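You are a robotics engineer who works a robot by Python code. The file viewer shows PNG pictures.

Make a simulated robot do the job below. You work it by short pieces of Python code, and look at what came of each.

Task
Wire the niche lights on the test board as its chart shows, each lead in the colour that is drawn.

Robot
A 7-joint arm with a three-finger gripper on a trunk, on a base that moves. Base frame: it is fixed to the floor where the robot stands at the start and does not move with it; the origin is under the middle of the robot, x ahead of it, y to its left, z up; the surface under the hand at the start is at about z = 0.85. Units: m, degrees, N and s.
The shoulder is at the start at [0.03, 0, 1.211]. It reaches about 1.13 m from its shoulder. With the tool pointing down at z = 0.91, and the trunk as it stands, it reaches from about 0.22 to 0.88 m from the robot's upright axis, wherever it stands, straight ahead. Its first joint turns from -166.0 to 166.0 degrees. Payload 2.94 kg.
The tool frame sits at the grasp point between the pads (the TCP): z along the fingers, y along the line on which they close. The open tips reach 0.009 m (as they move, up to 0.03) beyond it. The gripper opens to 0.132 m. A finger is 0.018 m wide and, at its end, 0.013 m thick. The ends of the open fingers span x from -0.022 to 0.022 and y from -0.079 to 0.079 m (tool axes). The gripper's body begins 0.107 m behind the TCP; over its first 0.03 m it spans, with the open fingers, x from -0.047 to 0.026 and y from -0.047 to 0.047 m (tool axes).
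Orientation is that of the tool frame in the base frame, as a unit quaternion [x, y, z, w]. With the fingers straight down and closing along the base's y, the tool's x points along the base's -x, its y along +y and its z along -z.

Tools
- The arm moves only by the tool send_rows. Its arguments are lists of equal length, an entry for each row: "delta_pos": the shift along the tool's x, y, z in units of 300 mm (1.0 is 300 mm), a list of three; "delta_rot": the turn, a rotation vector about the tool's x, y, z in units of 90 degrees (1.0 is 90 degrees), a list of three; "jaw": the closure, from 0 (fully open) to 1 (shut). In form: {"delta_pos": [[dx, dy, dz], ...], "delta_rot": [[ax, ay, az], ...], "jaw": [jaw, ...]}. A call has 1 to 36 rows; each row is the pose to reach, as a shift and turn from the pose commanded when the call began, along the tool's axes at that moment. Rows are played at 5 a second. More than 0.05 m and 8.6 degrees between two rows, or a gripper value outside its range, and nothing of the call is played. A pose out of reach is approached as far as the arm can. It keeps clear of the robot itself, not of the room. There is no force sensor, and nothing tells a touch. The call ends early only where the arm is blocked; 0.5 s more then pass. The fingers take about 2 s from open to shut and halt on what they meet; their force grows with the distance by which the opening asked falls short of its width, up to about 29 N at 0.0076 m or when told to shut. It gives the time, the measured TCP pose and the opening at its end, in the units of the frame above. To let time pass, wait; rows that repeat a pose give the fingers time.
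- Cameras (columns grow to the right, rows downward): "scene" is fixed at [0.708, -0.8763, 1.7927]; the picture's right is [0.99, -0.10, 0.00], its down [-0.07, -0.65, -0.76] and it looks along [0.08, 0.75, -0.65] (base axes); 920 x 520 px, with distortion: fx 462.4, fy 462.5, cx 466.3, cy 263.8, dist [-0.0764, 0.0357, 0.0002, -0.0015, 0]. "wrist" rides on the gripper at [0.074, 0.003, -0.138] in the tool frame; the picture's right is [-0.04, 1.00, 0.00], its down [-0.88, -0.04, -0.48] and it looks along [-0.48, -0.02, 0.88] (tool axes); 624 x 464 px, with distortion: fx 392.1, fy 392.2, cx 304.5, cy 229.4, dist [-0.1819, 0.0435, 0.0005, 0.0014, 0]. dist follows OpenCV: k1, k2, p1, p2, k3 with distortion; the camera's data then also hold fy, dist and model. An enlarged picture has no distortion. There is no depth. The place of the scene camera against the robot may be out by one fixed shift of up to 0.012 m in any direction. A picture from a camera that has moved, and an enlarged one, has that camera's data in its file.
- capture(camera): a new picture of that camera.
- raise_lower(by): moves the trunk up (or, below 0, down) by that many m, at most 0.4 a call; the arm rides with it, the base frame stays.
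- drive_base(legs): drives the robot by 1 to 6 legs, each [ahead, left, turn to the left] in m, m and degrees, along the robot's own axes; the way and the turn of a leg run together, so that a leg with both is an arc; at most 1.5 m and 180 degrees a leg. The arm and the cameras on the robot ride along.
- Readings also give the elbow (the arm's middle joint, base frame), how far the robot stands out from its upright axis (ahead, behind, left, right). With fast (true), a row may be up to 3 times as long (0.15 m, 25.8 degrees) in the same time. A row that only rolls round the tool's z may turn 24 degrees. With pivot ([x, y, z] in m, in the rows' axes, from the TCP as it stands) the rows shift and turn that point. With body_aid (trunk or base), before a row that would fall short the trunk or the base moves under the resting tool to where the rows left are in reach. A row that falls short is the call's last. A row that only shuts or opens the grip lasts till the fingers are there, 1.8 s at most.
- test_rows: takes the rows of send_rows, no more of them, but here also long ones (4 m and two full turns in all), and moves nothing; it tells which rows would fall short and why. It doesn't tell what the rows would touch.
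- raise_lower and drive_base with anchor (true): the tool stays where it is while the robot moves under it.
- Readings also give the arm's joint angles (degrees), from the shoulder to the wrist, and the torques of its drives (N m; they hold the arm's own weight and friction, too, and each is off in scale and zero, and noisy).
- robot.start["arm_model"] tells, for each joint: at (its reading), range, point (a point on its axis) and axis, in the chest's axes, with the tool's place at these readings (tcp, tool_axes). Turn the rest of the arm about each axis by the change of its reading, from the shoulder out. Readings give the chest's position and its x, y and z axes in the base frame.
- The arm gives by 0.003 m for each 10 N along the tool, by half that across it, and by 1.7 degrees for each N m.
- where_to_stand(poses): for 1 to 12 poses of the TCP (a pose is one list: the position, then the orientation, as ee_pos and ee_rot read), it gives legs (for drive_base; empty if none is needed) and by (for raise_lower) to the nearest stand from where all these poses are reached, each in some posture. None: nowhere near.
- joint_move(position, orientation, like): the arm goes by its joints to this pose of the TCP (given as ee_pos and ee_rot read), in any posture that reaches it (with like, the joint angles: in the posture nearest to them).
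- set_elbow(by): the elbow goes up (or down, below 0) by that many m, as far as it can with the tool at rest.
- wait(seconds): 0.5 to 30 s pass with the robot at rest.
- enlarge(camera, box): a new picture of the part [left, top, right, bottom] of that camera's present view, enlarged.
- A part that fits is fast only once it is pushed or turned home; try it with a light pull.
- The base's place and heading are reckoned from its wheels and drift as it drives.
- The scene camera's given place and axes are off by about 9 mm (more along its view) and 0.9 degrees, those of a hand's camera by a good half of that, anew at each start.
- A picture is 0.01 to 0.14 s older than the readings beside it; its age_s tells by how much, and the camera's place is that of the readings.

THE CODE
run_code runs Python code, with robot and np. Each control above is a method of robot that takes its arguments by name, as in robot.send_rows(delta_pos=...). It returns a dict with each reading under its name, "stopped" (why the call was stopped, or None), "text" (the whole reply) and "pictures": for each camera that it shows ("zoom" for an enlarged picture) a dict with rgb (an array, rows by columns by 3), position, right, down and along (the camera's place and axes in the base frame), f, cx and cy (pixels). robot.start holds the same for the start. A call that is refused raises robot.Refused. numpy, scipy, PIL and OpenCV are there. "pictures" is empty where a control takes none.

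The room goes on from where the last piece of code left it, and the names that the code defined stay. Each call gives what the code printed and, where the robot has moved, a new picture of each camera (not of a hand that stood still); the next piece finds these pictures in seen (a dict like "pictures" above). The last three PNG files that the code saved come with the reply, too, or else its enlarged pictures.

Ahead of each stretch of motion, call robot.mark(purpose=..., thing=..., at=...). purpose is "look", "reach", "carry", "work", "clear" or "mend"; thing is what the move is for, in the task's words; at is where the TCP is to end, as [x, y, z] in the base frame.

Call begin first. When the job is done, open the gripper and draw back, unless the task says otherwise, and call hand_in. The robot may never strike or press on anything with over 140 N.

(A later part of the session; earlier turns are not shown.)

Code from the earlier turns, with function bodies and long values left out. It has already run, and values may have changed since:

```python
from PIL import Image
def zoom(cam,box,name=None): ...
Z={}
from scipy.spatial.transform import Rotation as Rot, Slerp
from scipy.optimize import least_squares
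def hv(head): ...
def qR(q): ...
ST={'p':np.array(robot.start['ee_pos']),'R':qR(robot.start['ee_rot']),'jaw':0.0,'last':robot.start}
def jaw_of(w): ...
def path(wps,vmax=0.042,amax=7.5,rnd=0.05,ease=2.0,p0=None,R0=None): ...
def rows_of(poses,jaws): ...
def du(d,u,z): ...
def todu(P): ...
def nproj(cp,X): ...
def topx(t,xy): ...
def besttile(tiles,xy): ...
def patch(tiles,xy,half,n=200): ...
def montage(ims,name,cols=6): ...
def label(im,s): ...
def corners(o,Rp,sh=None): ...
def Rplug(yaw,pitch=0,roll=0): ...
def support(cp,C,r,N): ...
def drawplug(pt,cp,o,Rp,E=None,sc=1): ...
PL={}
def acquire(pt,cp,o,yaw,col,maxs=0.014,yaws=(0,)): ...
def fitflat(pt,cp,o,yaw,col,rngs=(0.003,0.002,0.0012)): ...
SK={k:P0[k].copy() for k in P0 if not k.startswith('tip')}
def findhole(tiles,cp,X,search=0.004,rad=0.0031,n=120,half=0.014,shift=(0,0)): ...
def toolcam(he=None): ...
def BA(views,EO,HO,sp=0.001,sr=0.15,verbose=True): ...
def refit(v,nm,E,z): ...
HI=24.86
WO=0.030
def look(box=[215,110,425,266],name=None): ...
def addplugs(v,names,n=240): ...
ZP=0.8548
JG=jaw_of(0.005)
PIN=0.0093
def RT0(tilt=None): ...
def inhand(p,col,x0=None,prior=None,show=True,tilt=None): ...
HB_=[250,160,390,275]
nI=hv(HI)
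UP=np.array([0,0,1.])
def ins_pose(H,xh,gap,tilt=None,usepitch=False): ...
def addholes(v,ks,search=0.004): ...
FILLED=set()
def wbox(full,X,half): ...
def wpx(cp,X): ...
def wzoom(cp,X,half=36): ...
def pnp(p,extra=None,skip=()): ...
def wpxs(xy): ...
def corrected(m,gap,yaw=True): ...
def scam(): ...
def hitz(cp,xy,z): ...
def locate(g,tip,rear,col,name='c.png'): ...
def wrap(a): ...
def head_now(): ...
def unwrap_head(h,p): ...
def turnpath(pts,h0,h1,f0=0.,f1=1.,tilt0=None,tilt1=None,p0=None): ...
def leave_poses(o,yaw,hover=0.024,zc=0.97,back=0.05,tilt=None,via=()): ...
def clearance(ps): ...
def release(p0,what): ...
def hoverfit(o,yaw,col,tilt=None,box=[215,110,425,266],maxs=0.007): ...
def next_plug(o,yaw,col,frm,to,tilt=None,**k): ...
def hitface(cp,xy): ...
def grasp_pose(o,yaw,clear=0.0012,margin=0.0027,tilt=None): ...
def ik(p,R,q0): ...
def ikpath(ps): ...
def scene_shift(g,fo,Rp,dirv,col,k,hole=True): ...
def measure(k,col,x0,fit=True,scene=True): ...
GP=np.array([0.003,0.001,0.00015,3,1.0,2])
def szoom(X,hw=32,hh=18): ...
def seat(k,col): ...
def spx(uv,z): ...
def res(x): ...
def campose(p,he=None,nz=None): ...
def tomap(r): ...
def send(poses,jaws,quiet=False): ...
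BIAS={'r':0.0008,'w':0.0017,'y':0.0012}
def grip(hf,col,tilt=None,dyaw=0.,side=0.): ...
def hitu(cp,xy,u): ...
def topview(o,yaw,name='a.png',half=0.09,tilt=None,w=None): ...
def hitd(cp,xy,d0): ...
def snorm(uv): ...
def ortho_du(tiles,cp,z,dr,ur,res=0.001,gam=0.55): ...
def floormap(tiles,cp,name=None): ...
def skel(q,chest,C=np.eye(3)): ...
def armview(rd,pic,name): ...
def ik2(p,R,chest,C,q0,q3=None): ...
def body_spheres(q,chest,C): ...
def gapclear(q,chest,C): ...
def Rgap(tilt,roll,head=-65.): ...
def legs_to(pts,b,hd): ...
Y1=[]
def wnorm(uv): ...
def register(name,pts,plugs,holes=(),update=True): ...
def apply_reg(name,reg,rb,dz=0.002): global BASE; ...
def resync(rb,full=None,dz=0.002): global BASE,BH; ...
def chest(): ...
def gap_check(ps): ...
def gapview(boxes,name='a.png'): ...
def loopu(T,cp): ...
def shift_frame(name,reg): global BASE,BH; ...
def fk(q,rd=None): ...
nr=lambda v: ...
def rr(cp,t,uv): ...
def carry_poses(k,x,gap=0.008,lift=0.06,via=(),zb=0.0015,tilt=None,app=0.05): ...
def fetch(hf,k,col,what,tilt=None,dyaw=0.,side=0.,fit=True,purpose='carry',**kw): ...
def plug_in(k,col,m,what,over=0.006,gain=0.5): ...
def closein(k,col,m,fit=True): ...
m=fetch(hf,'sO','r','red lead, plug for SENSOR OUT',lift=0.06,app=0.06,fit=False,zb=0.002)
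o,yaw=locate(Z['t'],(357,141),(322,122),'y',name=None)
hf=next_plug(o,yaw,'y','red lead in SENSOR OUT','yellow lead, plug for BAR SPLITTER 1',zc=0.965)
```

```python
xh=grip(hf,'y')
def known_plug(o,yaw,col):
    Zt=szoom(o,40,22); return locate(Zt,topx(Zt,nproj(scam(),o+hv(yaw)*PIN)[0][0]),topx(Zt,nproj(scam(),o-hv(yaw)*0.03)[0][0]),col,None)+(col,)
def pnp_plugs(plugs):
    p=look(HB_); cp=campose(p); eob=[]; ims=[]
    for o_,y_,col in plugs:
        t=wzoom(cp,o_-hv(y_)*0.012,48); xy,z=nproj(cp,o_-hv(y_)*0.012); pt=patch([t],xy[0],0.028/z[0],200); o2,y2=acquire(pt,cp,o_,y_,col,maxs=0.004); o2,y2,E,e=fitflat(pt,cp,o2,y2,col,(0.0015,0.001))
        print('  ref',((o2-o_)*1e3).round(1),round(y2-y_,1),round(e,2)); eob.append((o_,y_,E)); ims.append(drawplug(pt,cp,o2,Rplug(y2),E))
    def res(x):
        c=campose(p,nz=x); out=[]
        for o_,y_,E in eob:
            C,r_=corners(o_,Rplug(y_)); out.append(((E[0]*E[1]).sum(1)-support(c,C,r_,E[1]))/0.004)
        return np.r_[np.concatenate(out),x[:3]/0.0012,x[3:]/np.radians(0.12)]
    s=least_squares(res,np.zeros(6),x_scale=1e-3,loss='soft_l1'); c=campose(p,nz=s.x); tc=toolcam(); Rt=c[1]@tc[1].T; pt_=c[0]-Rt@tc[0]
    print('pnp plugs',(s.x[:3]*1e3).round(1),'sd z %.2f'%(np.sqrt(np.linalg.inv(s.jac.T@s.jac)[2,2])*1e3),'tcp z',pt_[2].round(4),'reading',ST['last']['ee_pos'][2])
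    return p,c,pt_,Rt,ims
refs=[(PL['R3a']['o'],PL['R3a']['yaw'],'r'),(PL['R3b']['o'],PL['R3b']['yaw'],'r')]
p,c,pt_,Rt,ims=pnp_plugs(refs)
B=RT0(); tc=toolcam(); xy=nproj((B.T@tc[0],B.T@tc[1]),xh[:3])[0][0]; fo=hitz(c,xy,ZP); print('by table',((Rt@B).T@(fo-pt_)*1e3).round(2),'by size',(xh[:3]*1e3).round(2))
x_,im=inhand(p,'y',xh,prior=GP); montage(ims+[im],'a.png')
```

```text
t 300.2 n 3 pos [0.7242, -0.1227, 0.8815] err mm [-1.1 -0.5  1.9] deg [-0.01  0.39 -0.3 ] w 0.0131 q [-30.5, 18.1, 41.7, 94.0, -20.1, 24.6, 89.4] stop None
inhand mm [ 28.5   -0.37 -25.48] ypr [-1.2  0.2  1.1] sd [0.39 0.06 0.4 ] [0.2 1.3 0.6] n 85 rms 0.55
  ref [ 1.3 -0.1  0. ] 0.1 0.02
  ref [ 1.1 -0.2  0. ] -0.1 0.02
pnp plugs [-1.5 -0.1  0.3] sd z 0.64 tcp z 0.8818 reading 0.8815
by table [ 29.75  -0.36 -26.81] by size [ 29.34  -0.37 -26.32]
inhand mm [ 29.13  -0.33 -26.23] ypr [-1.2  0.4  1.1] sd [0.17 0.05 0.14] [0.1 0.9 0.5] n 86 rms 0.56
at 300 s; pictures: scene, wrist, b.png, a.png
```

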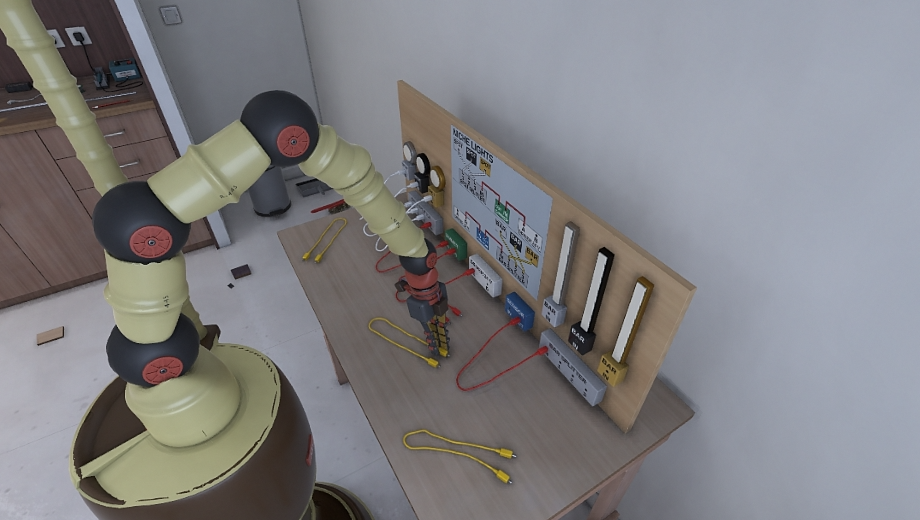

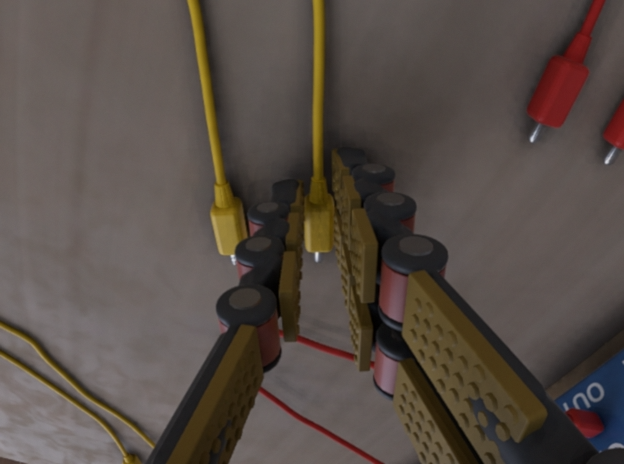

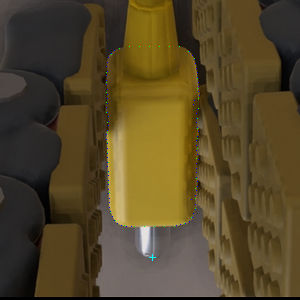

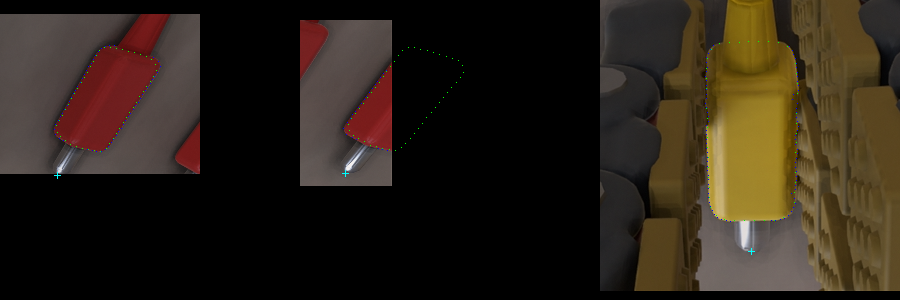

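```python
BIAS['y']=0.0016; xh[0]=0.0296; xh[2]=-0.0266
def carry(k,col,xh,what,fit=False,**kw):
    ps=carry_poses(k,xh,**kw); clearance(ps); Q=ikpath(ps)
    assert Q[:,7].max()<0.5 and np.abs(Q[:,6]).max()<172 and len(ps)<=36
    robot.mark(purpose='carry',thing=what,at=ps[-1][0].tolist())
    send(ps,[JG]*len(ps))
    return closein(k,col,measure(k,col,xh,fit=fit),fit)
m=carry('bs1','y',xh,'yellow lead, plug for BAR SPLITTER 1',lift=0.075,via=[du(0.65,0.62,0.955)],app=0.05,zb=0.002)
```

```text
face clearance mm [163, 162, 158, 154, 147, 141, 136, 131, 114, 85, 51, 26, 18] table 6.4
ik end [ -6.7  37.4  25.7  71.8   5.   36.5 -22.7   0. ] min [-31.  13.  26.  72. -20.  25. -24.   0.] max [-5. 37. 41. 97.  6. 37. 89.  0.]
t 303.2 n 13 pos [0.9654, -0.2541, 0.9291] err mm [-1.6 -1.1  1.7] deg [ 0.16  0.41 -0.18] w 0.0131 q [-6.6, 36.2, 25.7, 73.2, 5.2, 36.5, -22.7] stop None
pnp ['bs1', 'bs2', 'bs3'] [-1.4 -0.3 -0.1] [-0.05  0.03  0.03] res 0.3
scene: shift along ray 0.9 mm, quality 1.5, hole off [-0.  -0.2]
inhand [ 29.3  -0.5 -26.6] [-1.7  0.2  0.4] HOLE-TIP fwd,left,up [ 9.46 -0.16  0.95] yaw err -0.4 pitch -0.3 tcp-cmd [-2.4 -0.7  1.3]
t 304.0 n 1 pos [0.9723, -0.2502, 0.9291] err mm [-0.1  0.4  1. ] deg [ 0.07  0.27 -0.19] w 0.0131 q [-6.8, 36.9, 25.3, 72.3, 5.1, 37.0, -22.4] stop None
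pnp ['bs1', 'bs2', 'bs3'] [-0.5 -0.5 -0.1] [-0.07 -0.    0.05] res 0.4
scene: shift along ray 1.3 mm, quality 1.5, hole off [-0.  -0.2]
inhand [ 29.2  -0.6 -26.5] [-1.9  0.  -0.6] HOLE-TIP fwd,left,up [ 3.13 -0.68  0.46] yaw err -0.6 pitch -0.2 tcp-cmd [-2.4  0.1  1. ]
at 304 s; pictures: scene, wrist, a.png
```

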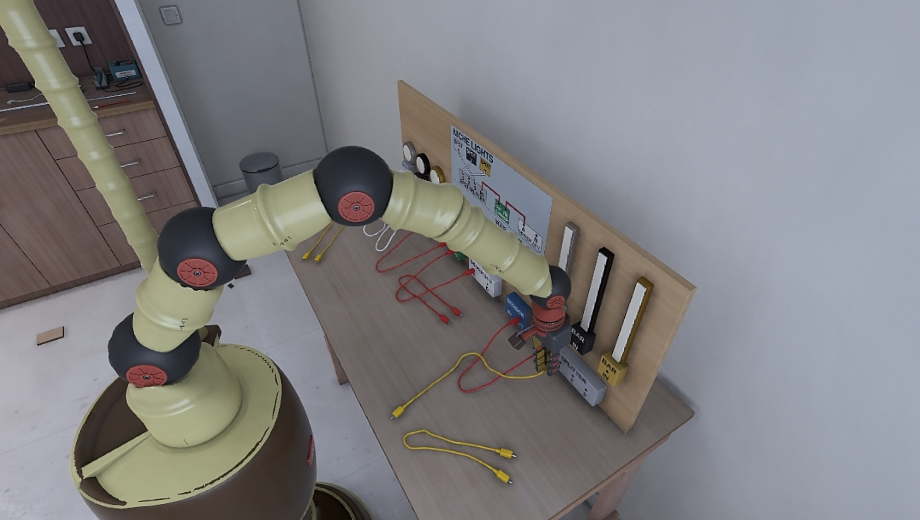

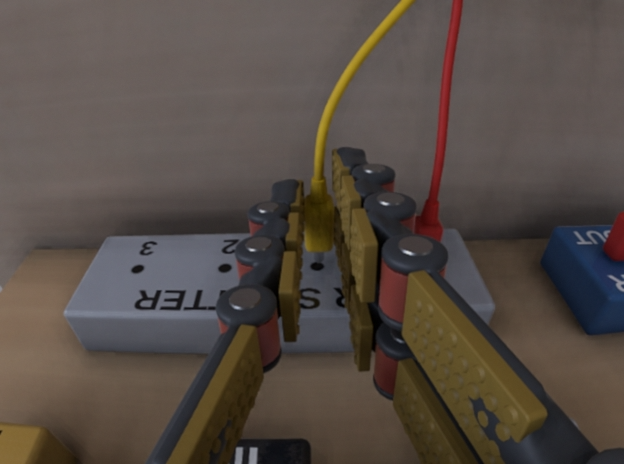

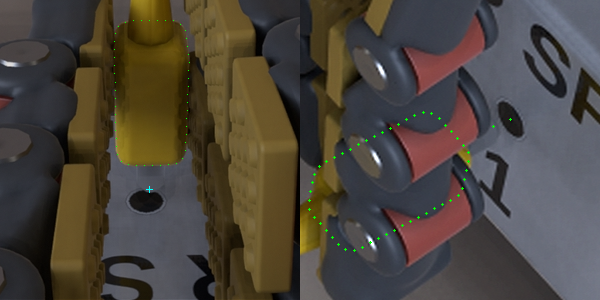

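```python
m2=plug_in('bs1','y',m,'yellow lead, plug into BAR SPLITTER 1',gain=0.7)
Z['t']=zoom('scene',[360,320,620,500],'b.png')
```

```text
t 305.3 n 6 pos [0.984, -0.2465, 0.9294] err mm [-5.3 -3.2  0.8] deg [-0.08  1.06 -0.42] w 0.0131 q [-7.2, 39.7, 23.8, 69.2, 4.3, 39.9, -21.2] stop None
push torques [-3.76, -39.32, -27.86, -17.94, 1.05, -3.61, 0.06] lag mm 6.2
pnp ['bs2', 'bs3'] [-1.5 -0.  -0.3] [-0.05  0.04  0.04] res 0.5
inhand [ 29.7  -0.7 -26.5] [-2.4 -0.1 -0.6] HOLE-TIP fwd,left,up [-9.45  0.37  0.7 ] yaw err -1.2 pitch -1.3 tcp-cmd [-7.5 -2.7  0.9]
t 305.9 n 2 pos [0.9836, -0.2466, 0.9291] err mm [1.5 0.  0.5] deg [-0.07  0.47 -0.42] w 0.0131 q [-7.1, 38.7, 24.3, 70.2, 4.6, 38.5, -21.5] stop None
pull 8.0 torques [0.1, -37.34, -24.07, -12.08, 0.45, 0.13, 0.05]
pnp ['bs2', 'bs3'] [-0.8 -0.1  0.2] [-0.04  0.    0.03] res 0.4
inhand [ 29.6  -0.7 -26.5] [-2.4 -0.1 -0.6] HOLE-TIP fwd,left,up [-9.69  0.5   0.98] yaw err -1.2 pitch -0.6 tcp-cmd [-0.3  0.7  0.1]
bs1 HOLDS
at 306 s; pictures: scene, wrist, a.png, b.png
```

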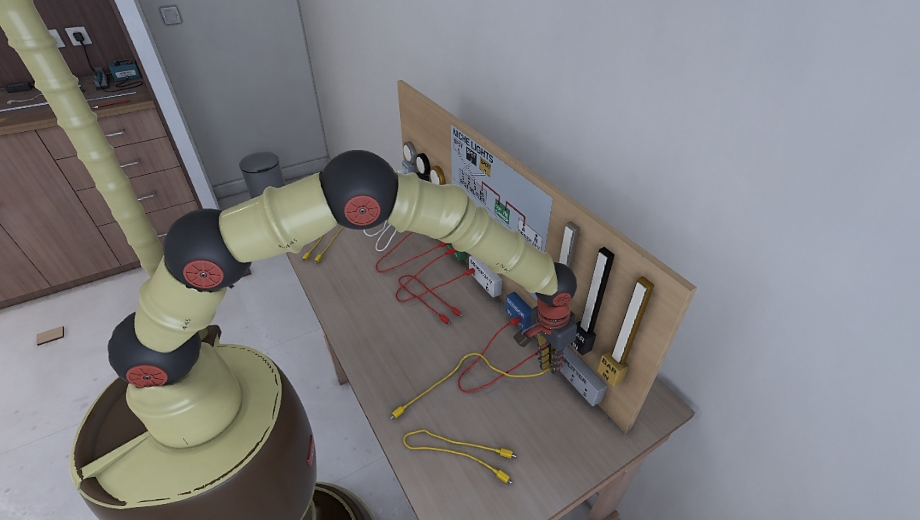

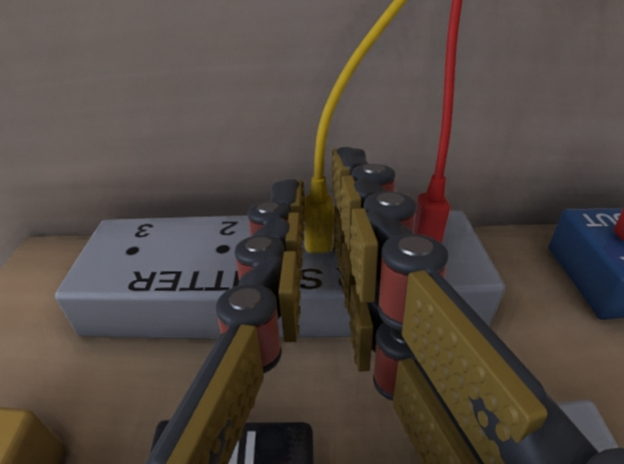

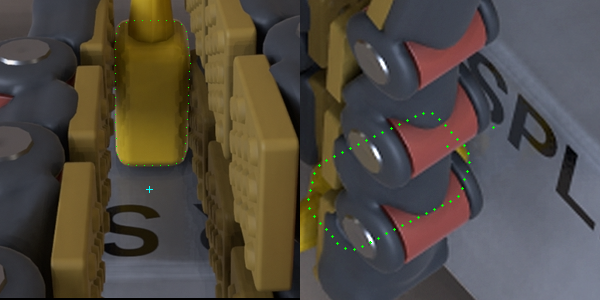

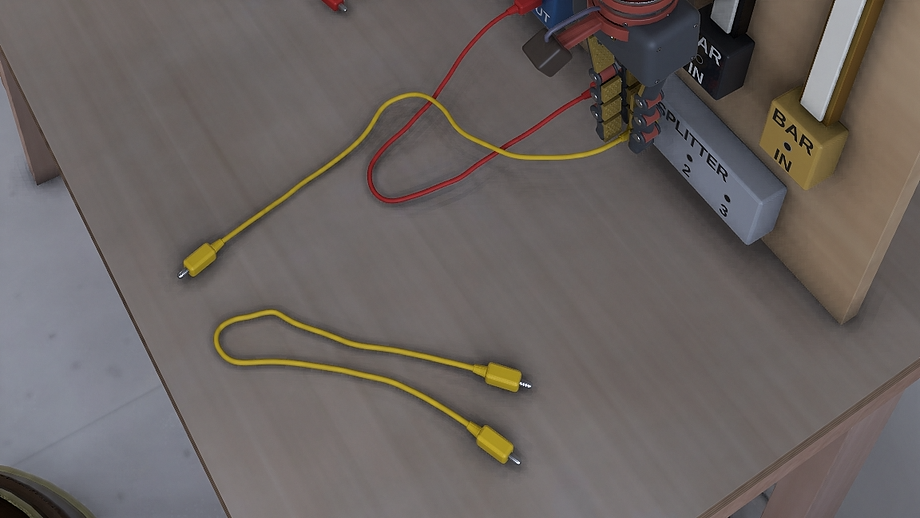

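```python
BIAS['y']=0.0011
o,yaw=locate(Z['t'],(531,386),(481,371),'y',name=None)
hf=next_plug(o,yaw,'y','yellow lead in BAR SPLITTER 1','third yellow lead, plug for BAR SPLITTER 3',zc=0.965)
```

```text
scene plug [ 0.8602 -0.4228  0.8548] du [0.598 0.749 0.855] yaw -25.4 e 0.04
face clearance mm [2, 25, 55, 76, 96, 118, 140, 162, 180, 187, 190] table 24.9
t 306.9 n 2 pos [0.9825, -0.246, 0.9292] err mm [-1.4 -0.2  0.6] deg [-0.07  0.47 -0.42] w 0.0299 q [-7.1, 38.7, 24.3, 70.1, 4.6, 38.6, -21.6] stop None
t 309.5 n 11 pos [0.8327, -0.4131, 0.9073] err mm [-1.2 -2.8  0.7] deg [ 0.21  0.28 -0.14] w 0.0299 q [4.4, 20.7, 35.8, 93.2, -8.4, 22.3, 29.4] stop None
wrist plug [ 0.8608 -0.4233  0.8548] yaw -25.1 e 0.05 moved [ 0.6 -0.5  0. ] | free dz 0.2 ypr [-25.   -0.2  -1.9] | tcp-cmd [-1.7 -1.1 -1.1]
at 309 s; pictures: scene, wrist, a.png
```

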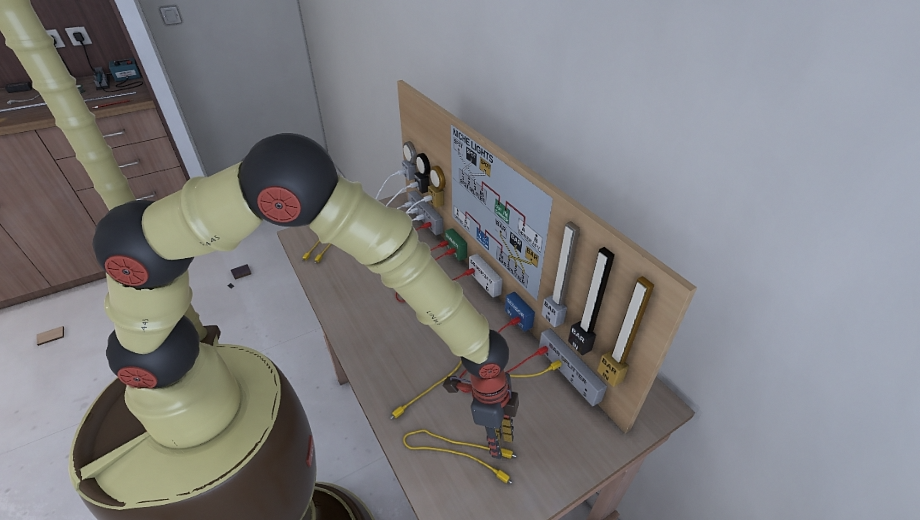

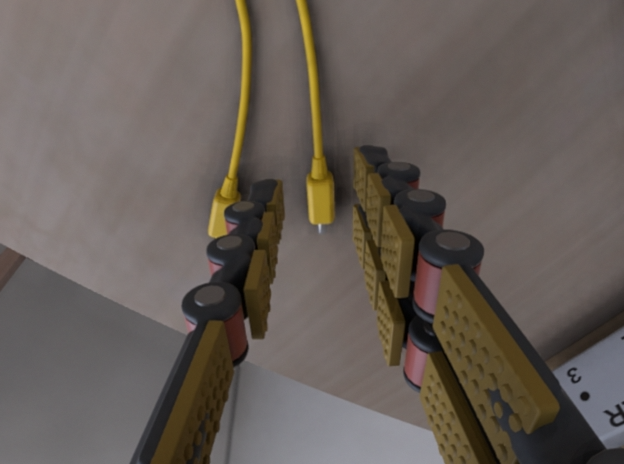

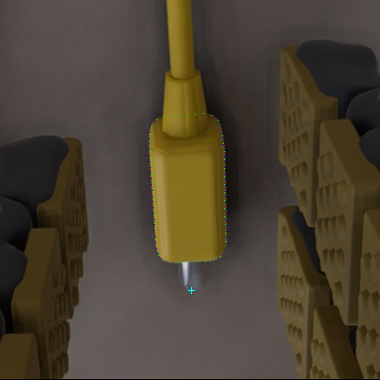

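```python
m=fetch(hf,'bs3','y','third yellow lead, plug for BAR SPLITTER 3',lift=0.05,app=0.05,fit=False,zb=0.001)
```

```text
t 311.1 n 3 pos [0.8359, -0.4112, 0.8832] err mm [-0.8 -1.1  0.4] deg [0.01 0.57 0.04] w 0.0132 q [4.3, 23.2, 36.6, 91.6, -9.0, 20.7, 29.6] stop None
inhand mm [ 27.96  -0.3  -27.46] ypr [-1.   0.8  0.9] sd [0.26 0.08 0.31] [0.2 0.9 0.5] n 85 rms 0.55
face clearance mm [187, 183, 172, 155, 135, 116, 97, 79, 50, 25, 17] table 9.6
ik end [  0.   41.5  23.4  66.4   5.8  40.6 -29.6   0. ] min [  0.  21.  23.  66.  -9.  21. -31.   0.] max [ 4. 41. 36. 92.  7. 41. 30.  0.]
t 313.7 n 11 pos [1.004, -0.3362, 0.933] err mm [-1.4 -2.   3.1] deg [ 0.2  0.3 -0.2] w 0.0132 q [0.3, 40.3, 23.6, 67.5, 6.2, 40.5, -29.9] stop None
pnp ['bs3'] [-0.1 -0.6 -0.3] [-0.03  0.01 -0.02] res 0.0
scene: shift along ray -3.5 mm, quality 2.3, hole off [ 0.1 -0.1]
inhand [ 28.5  -0.4 -28.2] [-1.2  0.8  0.4] HOLE-TIP fwd,left,up [ 9.22 -0.96 -0.51] yaw err -0.1 pitch 0.6 tcp-cmd [-2.6  0.   1.7]
t 314.4 n 1 pos [1.0091, -0.3338, 0.9317] err mm [-1.8 -1.4  2.2] deg [ 0.22  0.19 -0.2 ] w 0.0132 q [0.2, 41.1, 23.2, 66.5, 6.1, 41.0, -29.7] stop None
pnp ['bs3'] [-1.3  0.7 -0.8] [0.01 0.07 0.04] res 0.1
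scene: shift along ray -3.5 mm, quality 1.8, hole off [ 0.1 -0.2]
inhand [ 28.5  -0.4 -28.2] [-1.2  0.9  0.5] HOLE-TIP fwd,left,up [ 3.43 -0.12  0.4 ] yaw err -0.1 pitch 0.5 tcp-cmd [-2.4 -0.2  1.2]
at 314 s; pictures: scene, wrist, b.png, a.png
```

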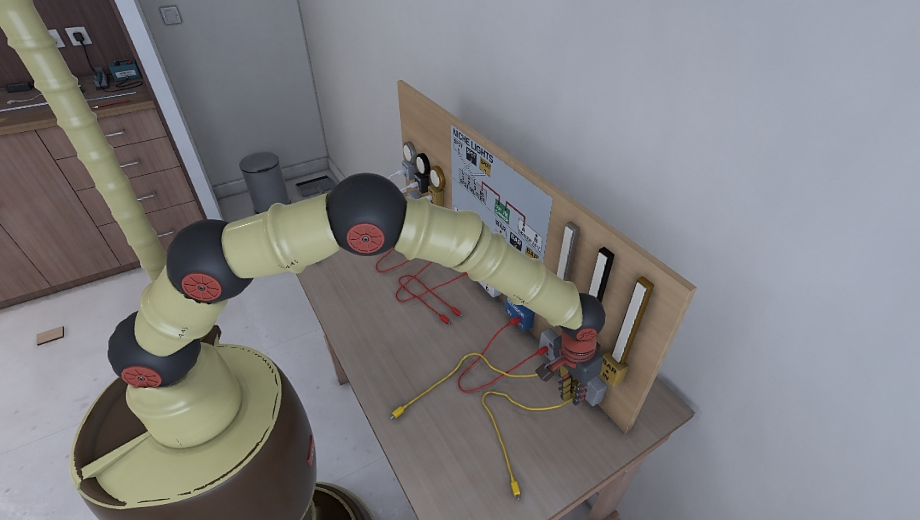

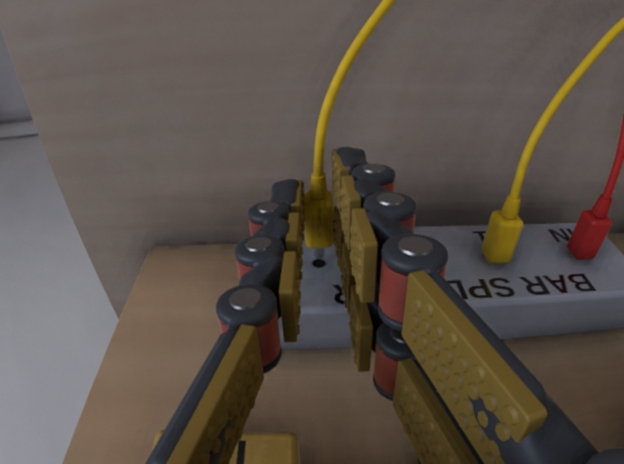

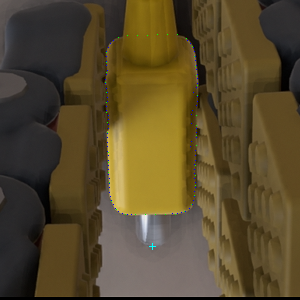

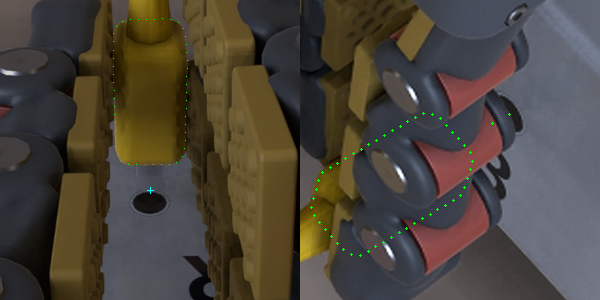

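```python
COL={k:('y' if k in('bs1','bs2','bs3','bS','bK','bG') else 'w' if k in('ss1','ss2','ss3','spS','spK','spG') else 'r') for k in SK}
def pnp(p,extra=None,skip=()):
    cp=campose(p); ob=[];ims=[];eob=[]
    for k,X in SK.items():
        if k in skip: continue
        Xc=X-nI*0.013 if k in FILLED else X
        uv,z,r2=wpx(cp,Xc); uv=uv[0]
        if z[0]<0.05 or r2[0]>1.1 or not(8<uv[0]<616 and 8<uv[1]<456) or z[0]>0.42: continue
        if k in FILLED:
            if (205<uv[0]<460 and uv[1]>170) or 270<uv[0]<400 and uv[1]>120 or not(25<uv[0]<600): continue
            t=wzoom(cp,Xc,48); xy,z=nproj(cp,Xc); pt=patch([t],xy[0],0.026/z[0],220); o_=X-nI*0.0001
            try:
                o2,y2=acquire(pt,cp,o_,HI,COL[k],maxs=0.003); o2,y2,E,e=fitflat(pt,cp,o2,y2,COL[k],(0.0015,0.001))
            except Exception: continue
            if e<0.15 and len(E[0])>35 and abs(y2-HI)<2.5: eob.append((k,o_,E))
            continue
        t=p if besttile([p],nproj(cp,X)[0][0])[1]>0.04 else wzoom(cp,X)
        try: xy,rad,e,im=findhole([t],cp,X,search=0.0035,n=110,half=0.009)
        except Exception as ex: continue
        if 0.0028<rad<0.0035 and e<0.035: ob.append((k,xy)); ims.append(label(im,k))
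    def res(x,sh=0.0004):
        c=campose(p,nz=x); out=[(nproj(c,SK[k])[0][0]-xy)/sh for k,xy in ob]
        for k,o_,E in eob:
            C,r_=corners(o_,Rplug(HI)); out.append(((E[0]*E[1]).sum(1)-support(c,C,r_,E[1]))/0.005)
        e=np.concatenate(out+[[]])
        return np.r_[np.sign(e)*np.sqrt(4*np.log1p(e*e/4)),(x[:3]-[-0.001,0,0])/0.001,x[3:]/np.radians(0.12)]
    s=least_squares(res,np.zeros(6),x_scale=1e-3,args=(0.003,)); s=least_squares(res,s.x,x_scale=1e-3)
    print('pnp',[k for k,_ in ob],[e[0] for e in eob],(s.x[:3]*1e3).round(1),np.degrees(s.x[3:]).round(2),'res',np.abs(s.fun[:-6]).max(initial=0).round(1))
    return campose(p,nz=s.x),dict(ob),ims
m=measure('bs3','y',m['x'],fit=False)
```

```text
pnp ['bs3'] ['bsI', 'bs1'] [-2.2  0.4  0.2] [-0.04  0.01  0.08] res 0.4
scene: shift along ray -3.5 mm, quality 2.2, hole off [ 0.2 -0.2]
inhand [ 28.5  -0.4 -28.2] [-1.4  1.   0.3] HOLE-TIP fwd,left,up [ 4.33 -0.01 -0.62] yaw err -0.3 pitch 0.6 tcp-cmd [-3.2 -0.5  2.2]
at 314 s; pictures: a.png
```

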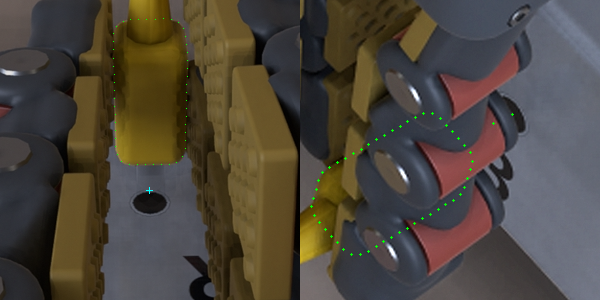

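```python
m2=plug_in('bs3','y',m,'third yellow lead, plug into BAR SPLITTER 3',gain=0.4)
Z['t']=zoom('scene',[285,205,365,275],'b.png')
```

```text
t 315.8 n 6 pos [1.0208, -0.3274, 0.9325] err mm [-7.9 -3.3  3. ] deg [-0.07  1.07 -0.33] w 0.0132 q [-0.4, 44.4, 21.4, 62.8, 5.3, 44.1, -28.2] stop None
push torques [-5.48, -38.38, -26.56, -17.23, 1.68, -4.06, 0.14] lag mm 8.6
pnp [] ['bsI'] [-1.5 -0.6 -0.8] [-0.06  0.03  0.01] res 0.3
inhand [ 28.6  -0.5 -28.2] [-1.7  1.1  0.2] HOLE-TIP fwd,left,up [-9.12  0.25 -0.75] yaw err -0.5 pitch 0.0 tcp-cmd [-8.5 -3.2  2.8]
t 316.5 n 2 pos [1.0203, -0.3274, 0.932] err mm [-0.6  0.4  2.5] deg [ 0.11  0.16 -0.21] w 0.0132 q [-0.2, 43.1, 22.1, 64.2, 5.8, 42.3, -28.9] stop None
pull 8.7 torques [-0.7, -36.89, -22.27, -11.24, 0.44, 0.05, 0.03]
pnp [] ['bsI', 'bs1'] [-0.4  0.5 -0.1] [-0.01 -0.03 -0.01] res 0.4
inhand [ 28.6  -0.5 -28.2] [-1.7  1.2  0.5] HOLE-TIP fwd,left,up [-8.98  0.05 -0.77] yaw err -0.6 pitch 1.0 tcp-cmd [-1.3  0.5  2.2]
bs3 HOLDS
at 317 s; pictures: scene, wrist, a.png, b.png
```

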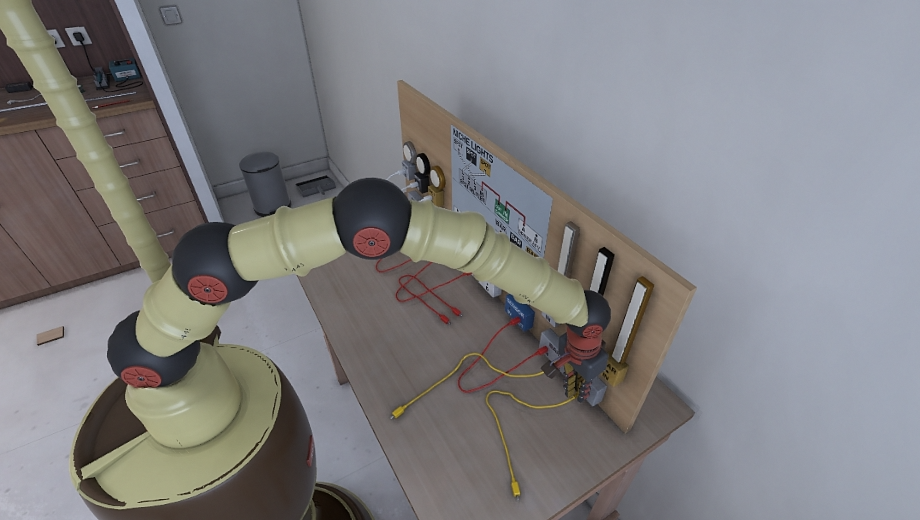

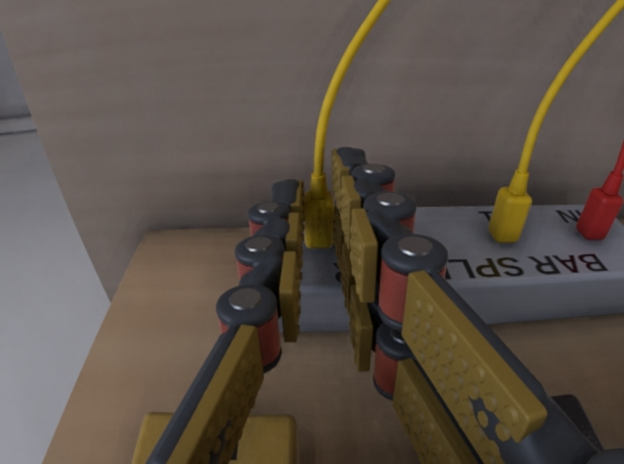

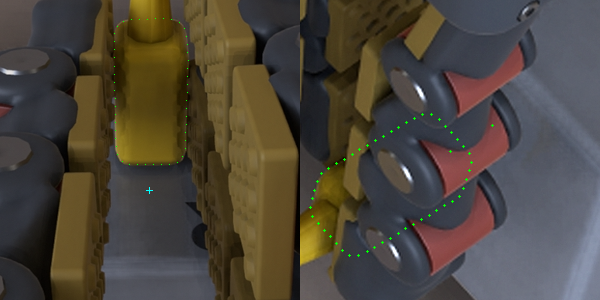

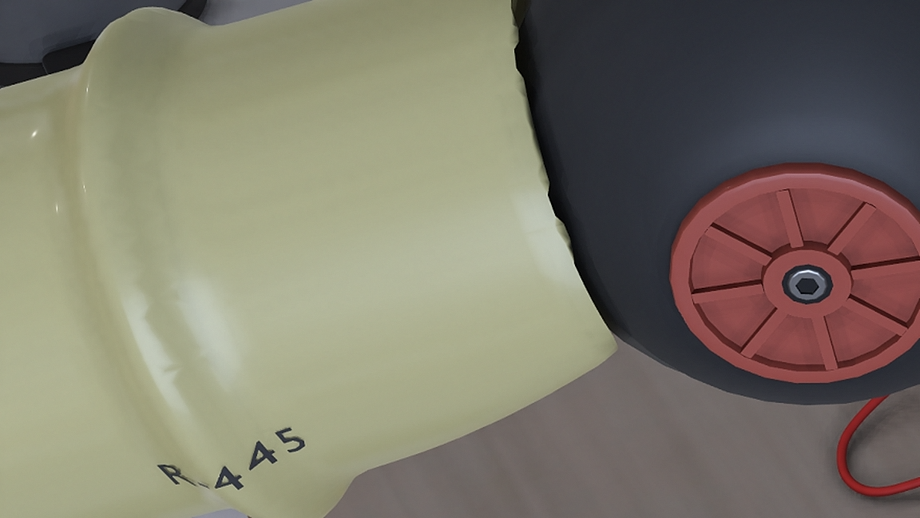

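```python
def leave_poses(o,yaw,hover=0.024,zc=0.97,back=0.05,tilt=None,via=(),amax=7.5,f0=0.1):
    pg,Rg=grasp_pose(o,yaw,tilt=tilt); ph=pg+UP*hover; p0=ST['p']+nI*0.002
    h0=unwrap_head(head_now(),p0); h1=unwrap_head(yaw,ph)
    a=p0+UP*0.022-nI*0.006; b=p0-nI*back; b[2]=max(zc,p0[2]+0.035); c=ph.copy(); c[2]=max(ph[2]+0.035,min(zc,b[2]))
    c[:2]+=(b-c)[:2]/np.linalg.norm((b-c)[:2])*0.015
    w=[(a,ST['R'])]+turnpath([b]+list(via)+[c],h0,h1,f0=f0,p0=a,tilt1=tilt)+[(ph,Rg)]
    return p0,path(w,p0=p0,rnd=0.035,amax=amax)
o,yaw=Y1[0]; dy=-4.5; o_=o-hv(yaw)*0.016+hv(yaw+dy)*0.016
kw=dict(zc=0.99,back=0.08,via=[du(0.52,0.25,1.02)],amax=8.2,f0=0.03)
p0,ps=leave_poses(o_,yaw+dy,**kw); print(len(ps)); Q=ikpath(ps); assert len(ps)<=36 and np.abs(Q[:,6]).max()<171
t=robot.test_rows(**rows_of(ps,[ST['jaw']]*len(ps)))['text']; print(t); assert 'every row' in t
hf=next_plug(o_,yaw+dy,'y','third yellow lead in BAR SPLITTER 3','left yellow lead, plug for BAR SPLITTER 2',**kw)
montage([seat(k,'y') for k in ['bs1','bs3']],'b.png')
```

```text
32
ik end [ -81.3   43.2   25.3   63.9    2.8   56.3 -165.5    0. ] min [ -81.    6.   22.   64.    3.   39. -166.    0.] max [  2.  43.  35. 101.  14.  60. -29.   0.]
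would fall short: row 25, 26, 27, 28, 29, 30, 31, 32 (row 25: joint 7 at its end (1 is at the shoulder); short by 0.005 m and 47.0 degrees; another posture of the arm reaches the last pose; with body_aid the robot looks for a place from which the rows are in reach)
Traceback (most recent call last):
  File "code119", line 12, in <module>
    t=robot.test_rows(**rows_of(ps,[ST['jaw']]*len(ps)))['text']; print(t); assert 'every row' in t
                                                                                   ^^^^^^^^^^^^^^^^
AssertionError
at 317 s; pictures: scene, wrist
```

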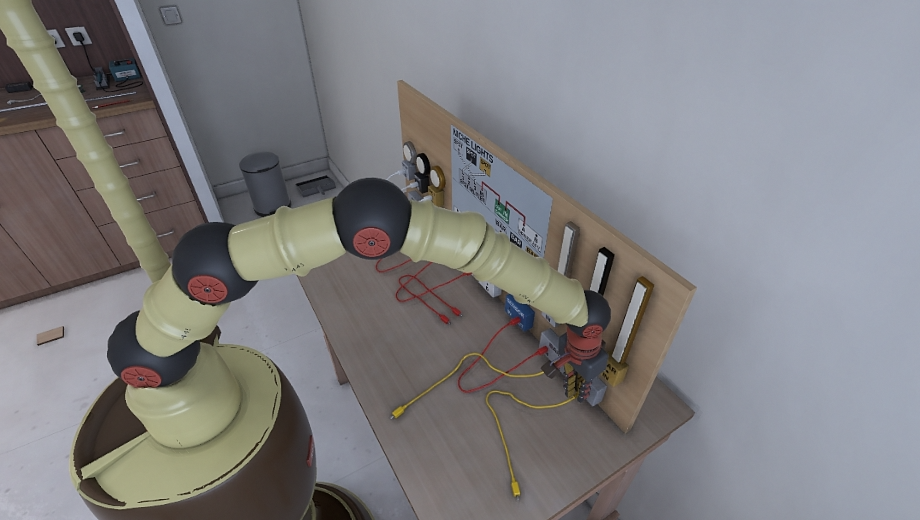

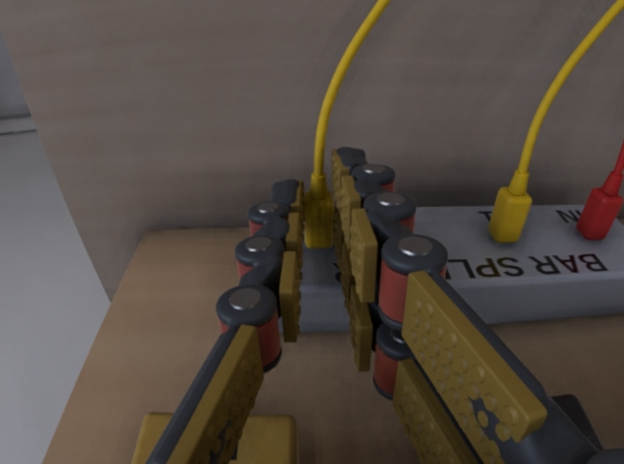

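```python
r=robot.capture(camera='scene')
Image.fromarray(r['pictures']['scene']['rgb']).resize((1840,1040),Image.LANCZOS).save('s.png')
print(Y1, todu(Y1[0][0]), todu(Y1[1][0]))
```

```text
[(array([0.33136505, 0.27618048, 0.8548    ]), np.float64(-109.55247909062426)), (array([0.37112016, 0.26232642, 0.8548    ]), np.float64(-108.989896193317))] [ 0.41741999 -0.10880719  0.8548    ] [ 0.44749271 -0.07934476  0.8548    ]
at 317 s; pictures: s.png
```

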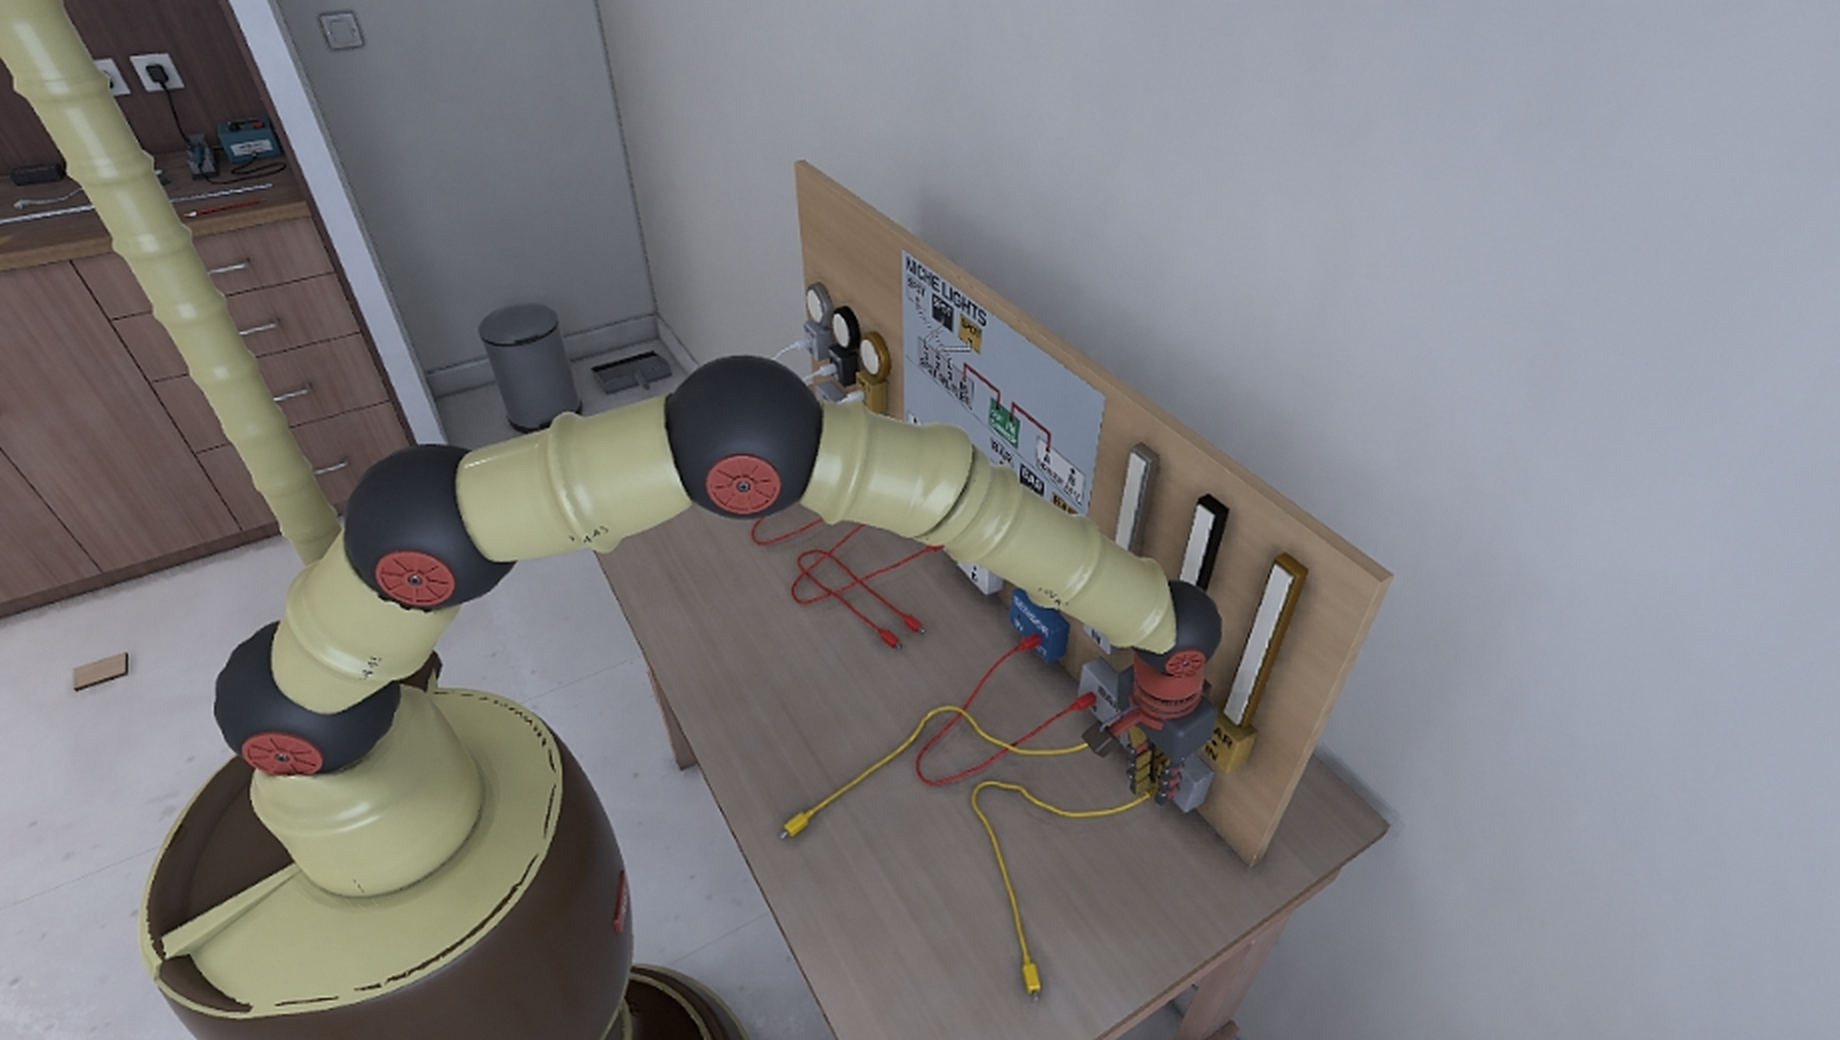

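```python
def rows_of(poses,jaws):
    p0,R0=ST['p'],ST['R']; rv=[]; prev=np.zeros(3)
    for p,R in poses:
        v=Rot.from_matrix(R0.T@R).as_rotvec(degrees=True); a=np.linalg.norm(v)
        if a>1e-6:
            w=v*(1-360/a)
            if np.linalg.norm(w-prev)<np.linalg.norm(v-prev): v=w
        rv.append((v/90).tolist()); prev=v
    return dict(delta_pos=[(R0.T@(p-p0)/0.3).tolist() for p,R in poses],delta_rot=rv,jaw=[float(j) for j in jaws])
kw=dict(zc=0.99,back=0.08,via=[du(0.52,0.25,1.02)],amax=8.2,f0=0.03)
o,yaw=Y1[0]
p0,ps=leave_poses(o,yaw-4.5,**kw); clearance(ps); Q=ikpath(ps); print(len(ps))
rows=rows_of(ps,[jaw_of(WO)]*len(ps))
print(np.round(np.linalg.norm(rows['delta_rot'],axis=1)*90))
print(robot.test_rows(**rows)['text'])
print(np.round([todu(p) for p,R in ps],3))
```

```text
face clearance mm [1, 21, 54, 77, 87, 98, 110, 121, 131, 142, 154, 165, 172, 179, 187, 191, 189, 188, 187, 186, 187, 191, 197, 206, 212, 220, 231, 245, 260, 264, 266, 267] table 24.9
ik end [ -81.2   43.2   25.3   64.     2.8   56.3 -165.6    0. ] min [ -81.    6.   22.   64.    2.   39. -166.    0.] max [  2.  43.  35. 101.  14.  60. -29.   0.]
32
[  0.   3.   9.  17.  25.  33.  41.  50.  58.  66.  74.  82.  90.  98. 106. 114. 122. 130. 138. 147. 155. 163. 171. 179. 187. 195. 203. 211. 219. 220. 220.
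 220.]
every row is in reach
[[ 0.783  0.731  0.94 ]
 [ 0.762  0.731  0.961]
 [ 0.726  0.73   0.98 ]
 [ 0.7    0.711  0.99 ]
 [ 0.687  0.68   0.993]
 [ 0.674  0.648  0.995]
 [ 0.662  0.616  0.997]
 [ 0.649  0.583  0.999]
 [ 0.637  0.551  1.001]
 [ 0.624  0.519  1.003]
 [ 0.612  0.486  1.005]
 [ 0.599  0.454  1.007]
 [ 0.587  0.422  1.009]
 [ 0.574  0.389  1.011]
 [ 0.562  0.357  1.013]
 [ 0.549  0.325  1.015]
 [ 0.536  0.293  1.017]
 [ 0.525  0.26   1.019]
 [ 0.515  0.227  1.018]
 [ 0.508  0.193  1.015]
 [ 0.501  0.159  1.013]
 [ 0.494  0.125  1.01 ]
 [ 0.487  0.092  1.007]
 [ 0.48   0.058  1.004]
 [ 0.473  0.024  1.001]
 [ 0.466 -0.01   0.999]
 [ 0.458 -0.044  0.996]
 [ 0.451 -0.078  0.993]
 [ 0.446 -0.105  0.983]
 [ 0.442 -0.121  0.947]
 [ 0.44  -0.126  0.917]
 [ 0.439 -0.128  0.907]]
at 317 s; pictures: scene, wrist
```

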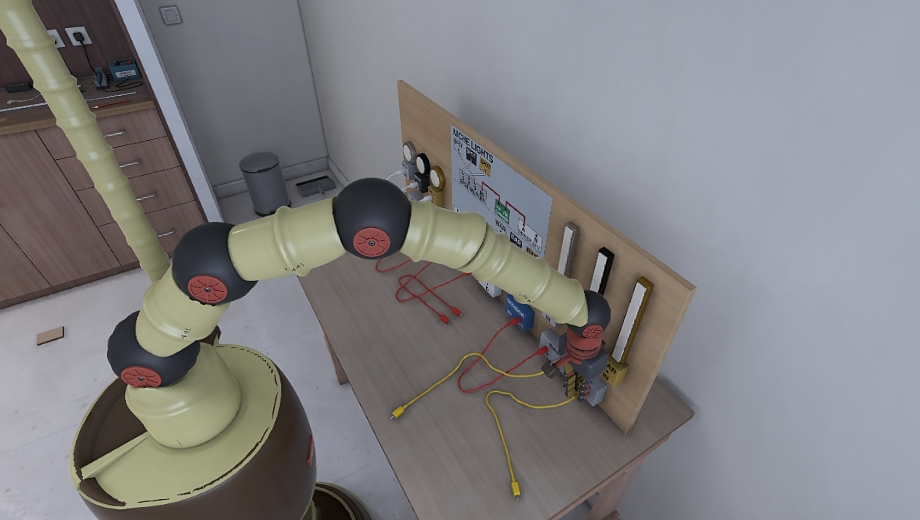

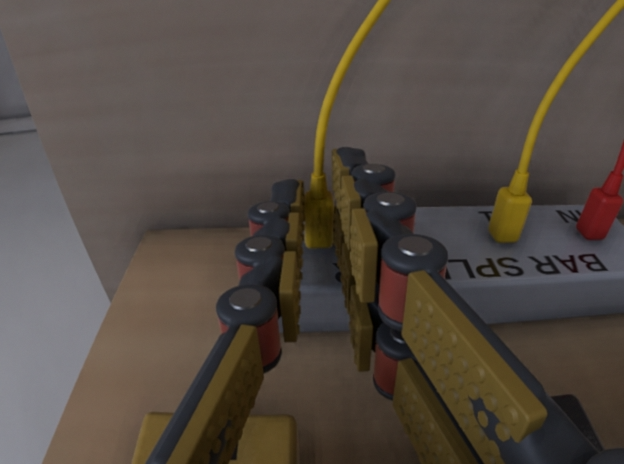

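```python
p0,ps=leave_poses(o,yaw-4.5,**kw)
release(p0,'yellow lead in BAR SPLITTER 3')
robot.mark(purpose='reach',thing='third yellow lead (left of the table)',at=grasp_pose(o,yaw-4.5)[0].tolist())
send(ps,[ST['jaw']]*len(ps))
hf=hoverfit(o,yaw,'y')
```

```text
t 317.6 n 2 pos [1.0217, -0.3273, 0.93] err mm [-1.  -0.4  0.5] deg [ 0.15  0.05 -0.32] w 0.0299 q [-0.3, 43.2, 22.2, 64.2, 5.7, 42.2, -28.7] stop None
t 325.8 n 32 pos [0.3435, 0.3058, 0.9127] err mm [0.3 3.1 6.1] deg [-0.01  0.36 -0.15] w 0.0299 q [-80.8, 40.8, 26.9, 64.3, 3.5, 56.4, -166.4] stop None
wrist plug [0.3329 0.2771 0.8548] yaw -109.4 e 0.06 moved [1.6 0.9 0. ] | free dz 0.8 ypr [-109.2   -0.1    0.8] | tcp-cmd [0.8 1.2 5.7]
at 326 s; pictures: scene, wrist, a.png
```

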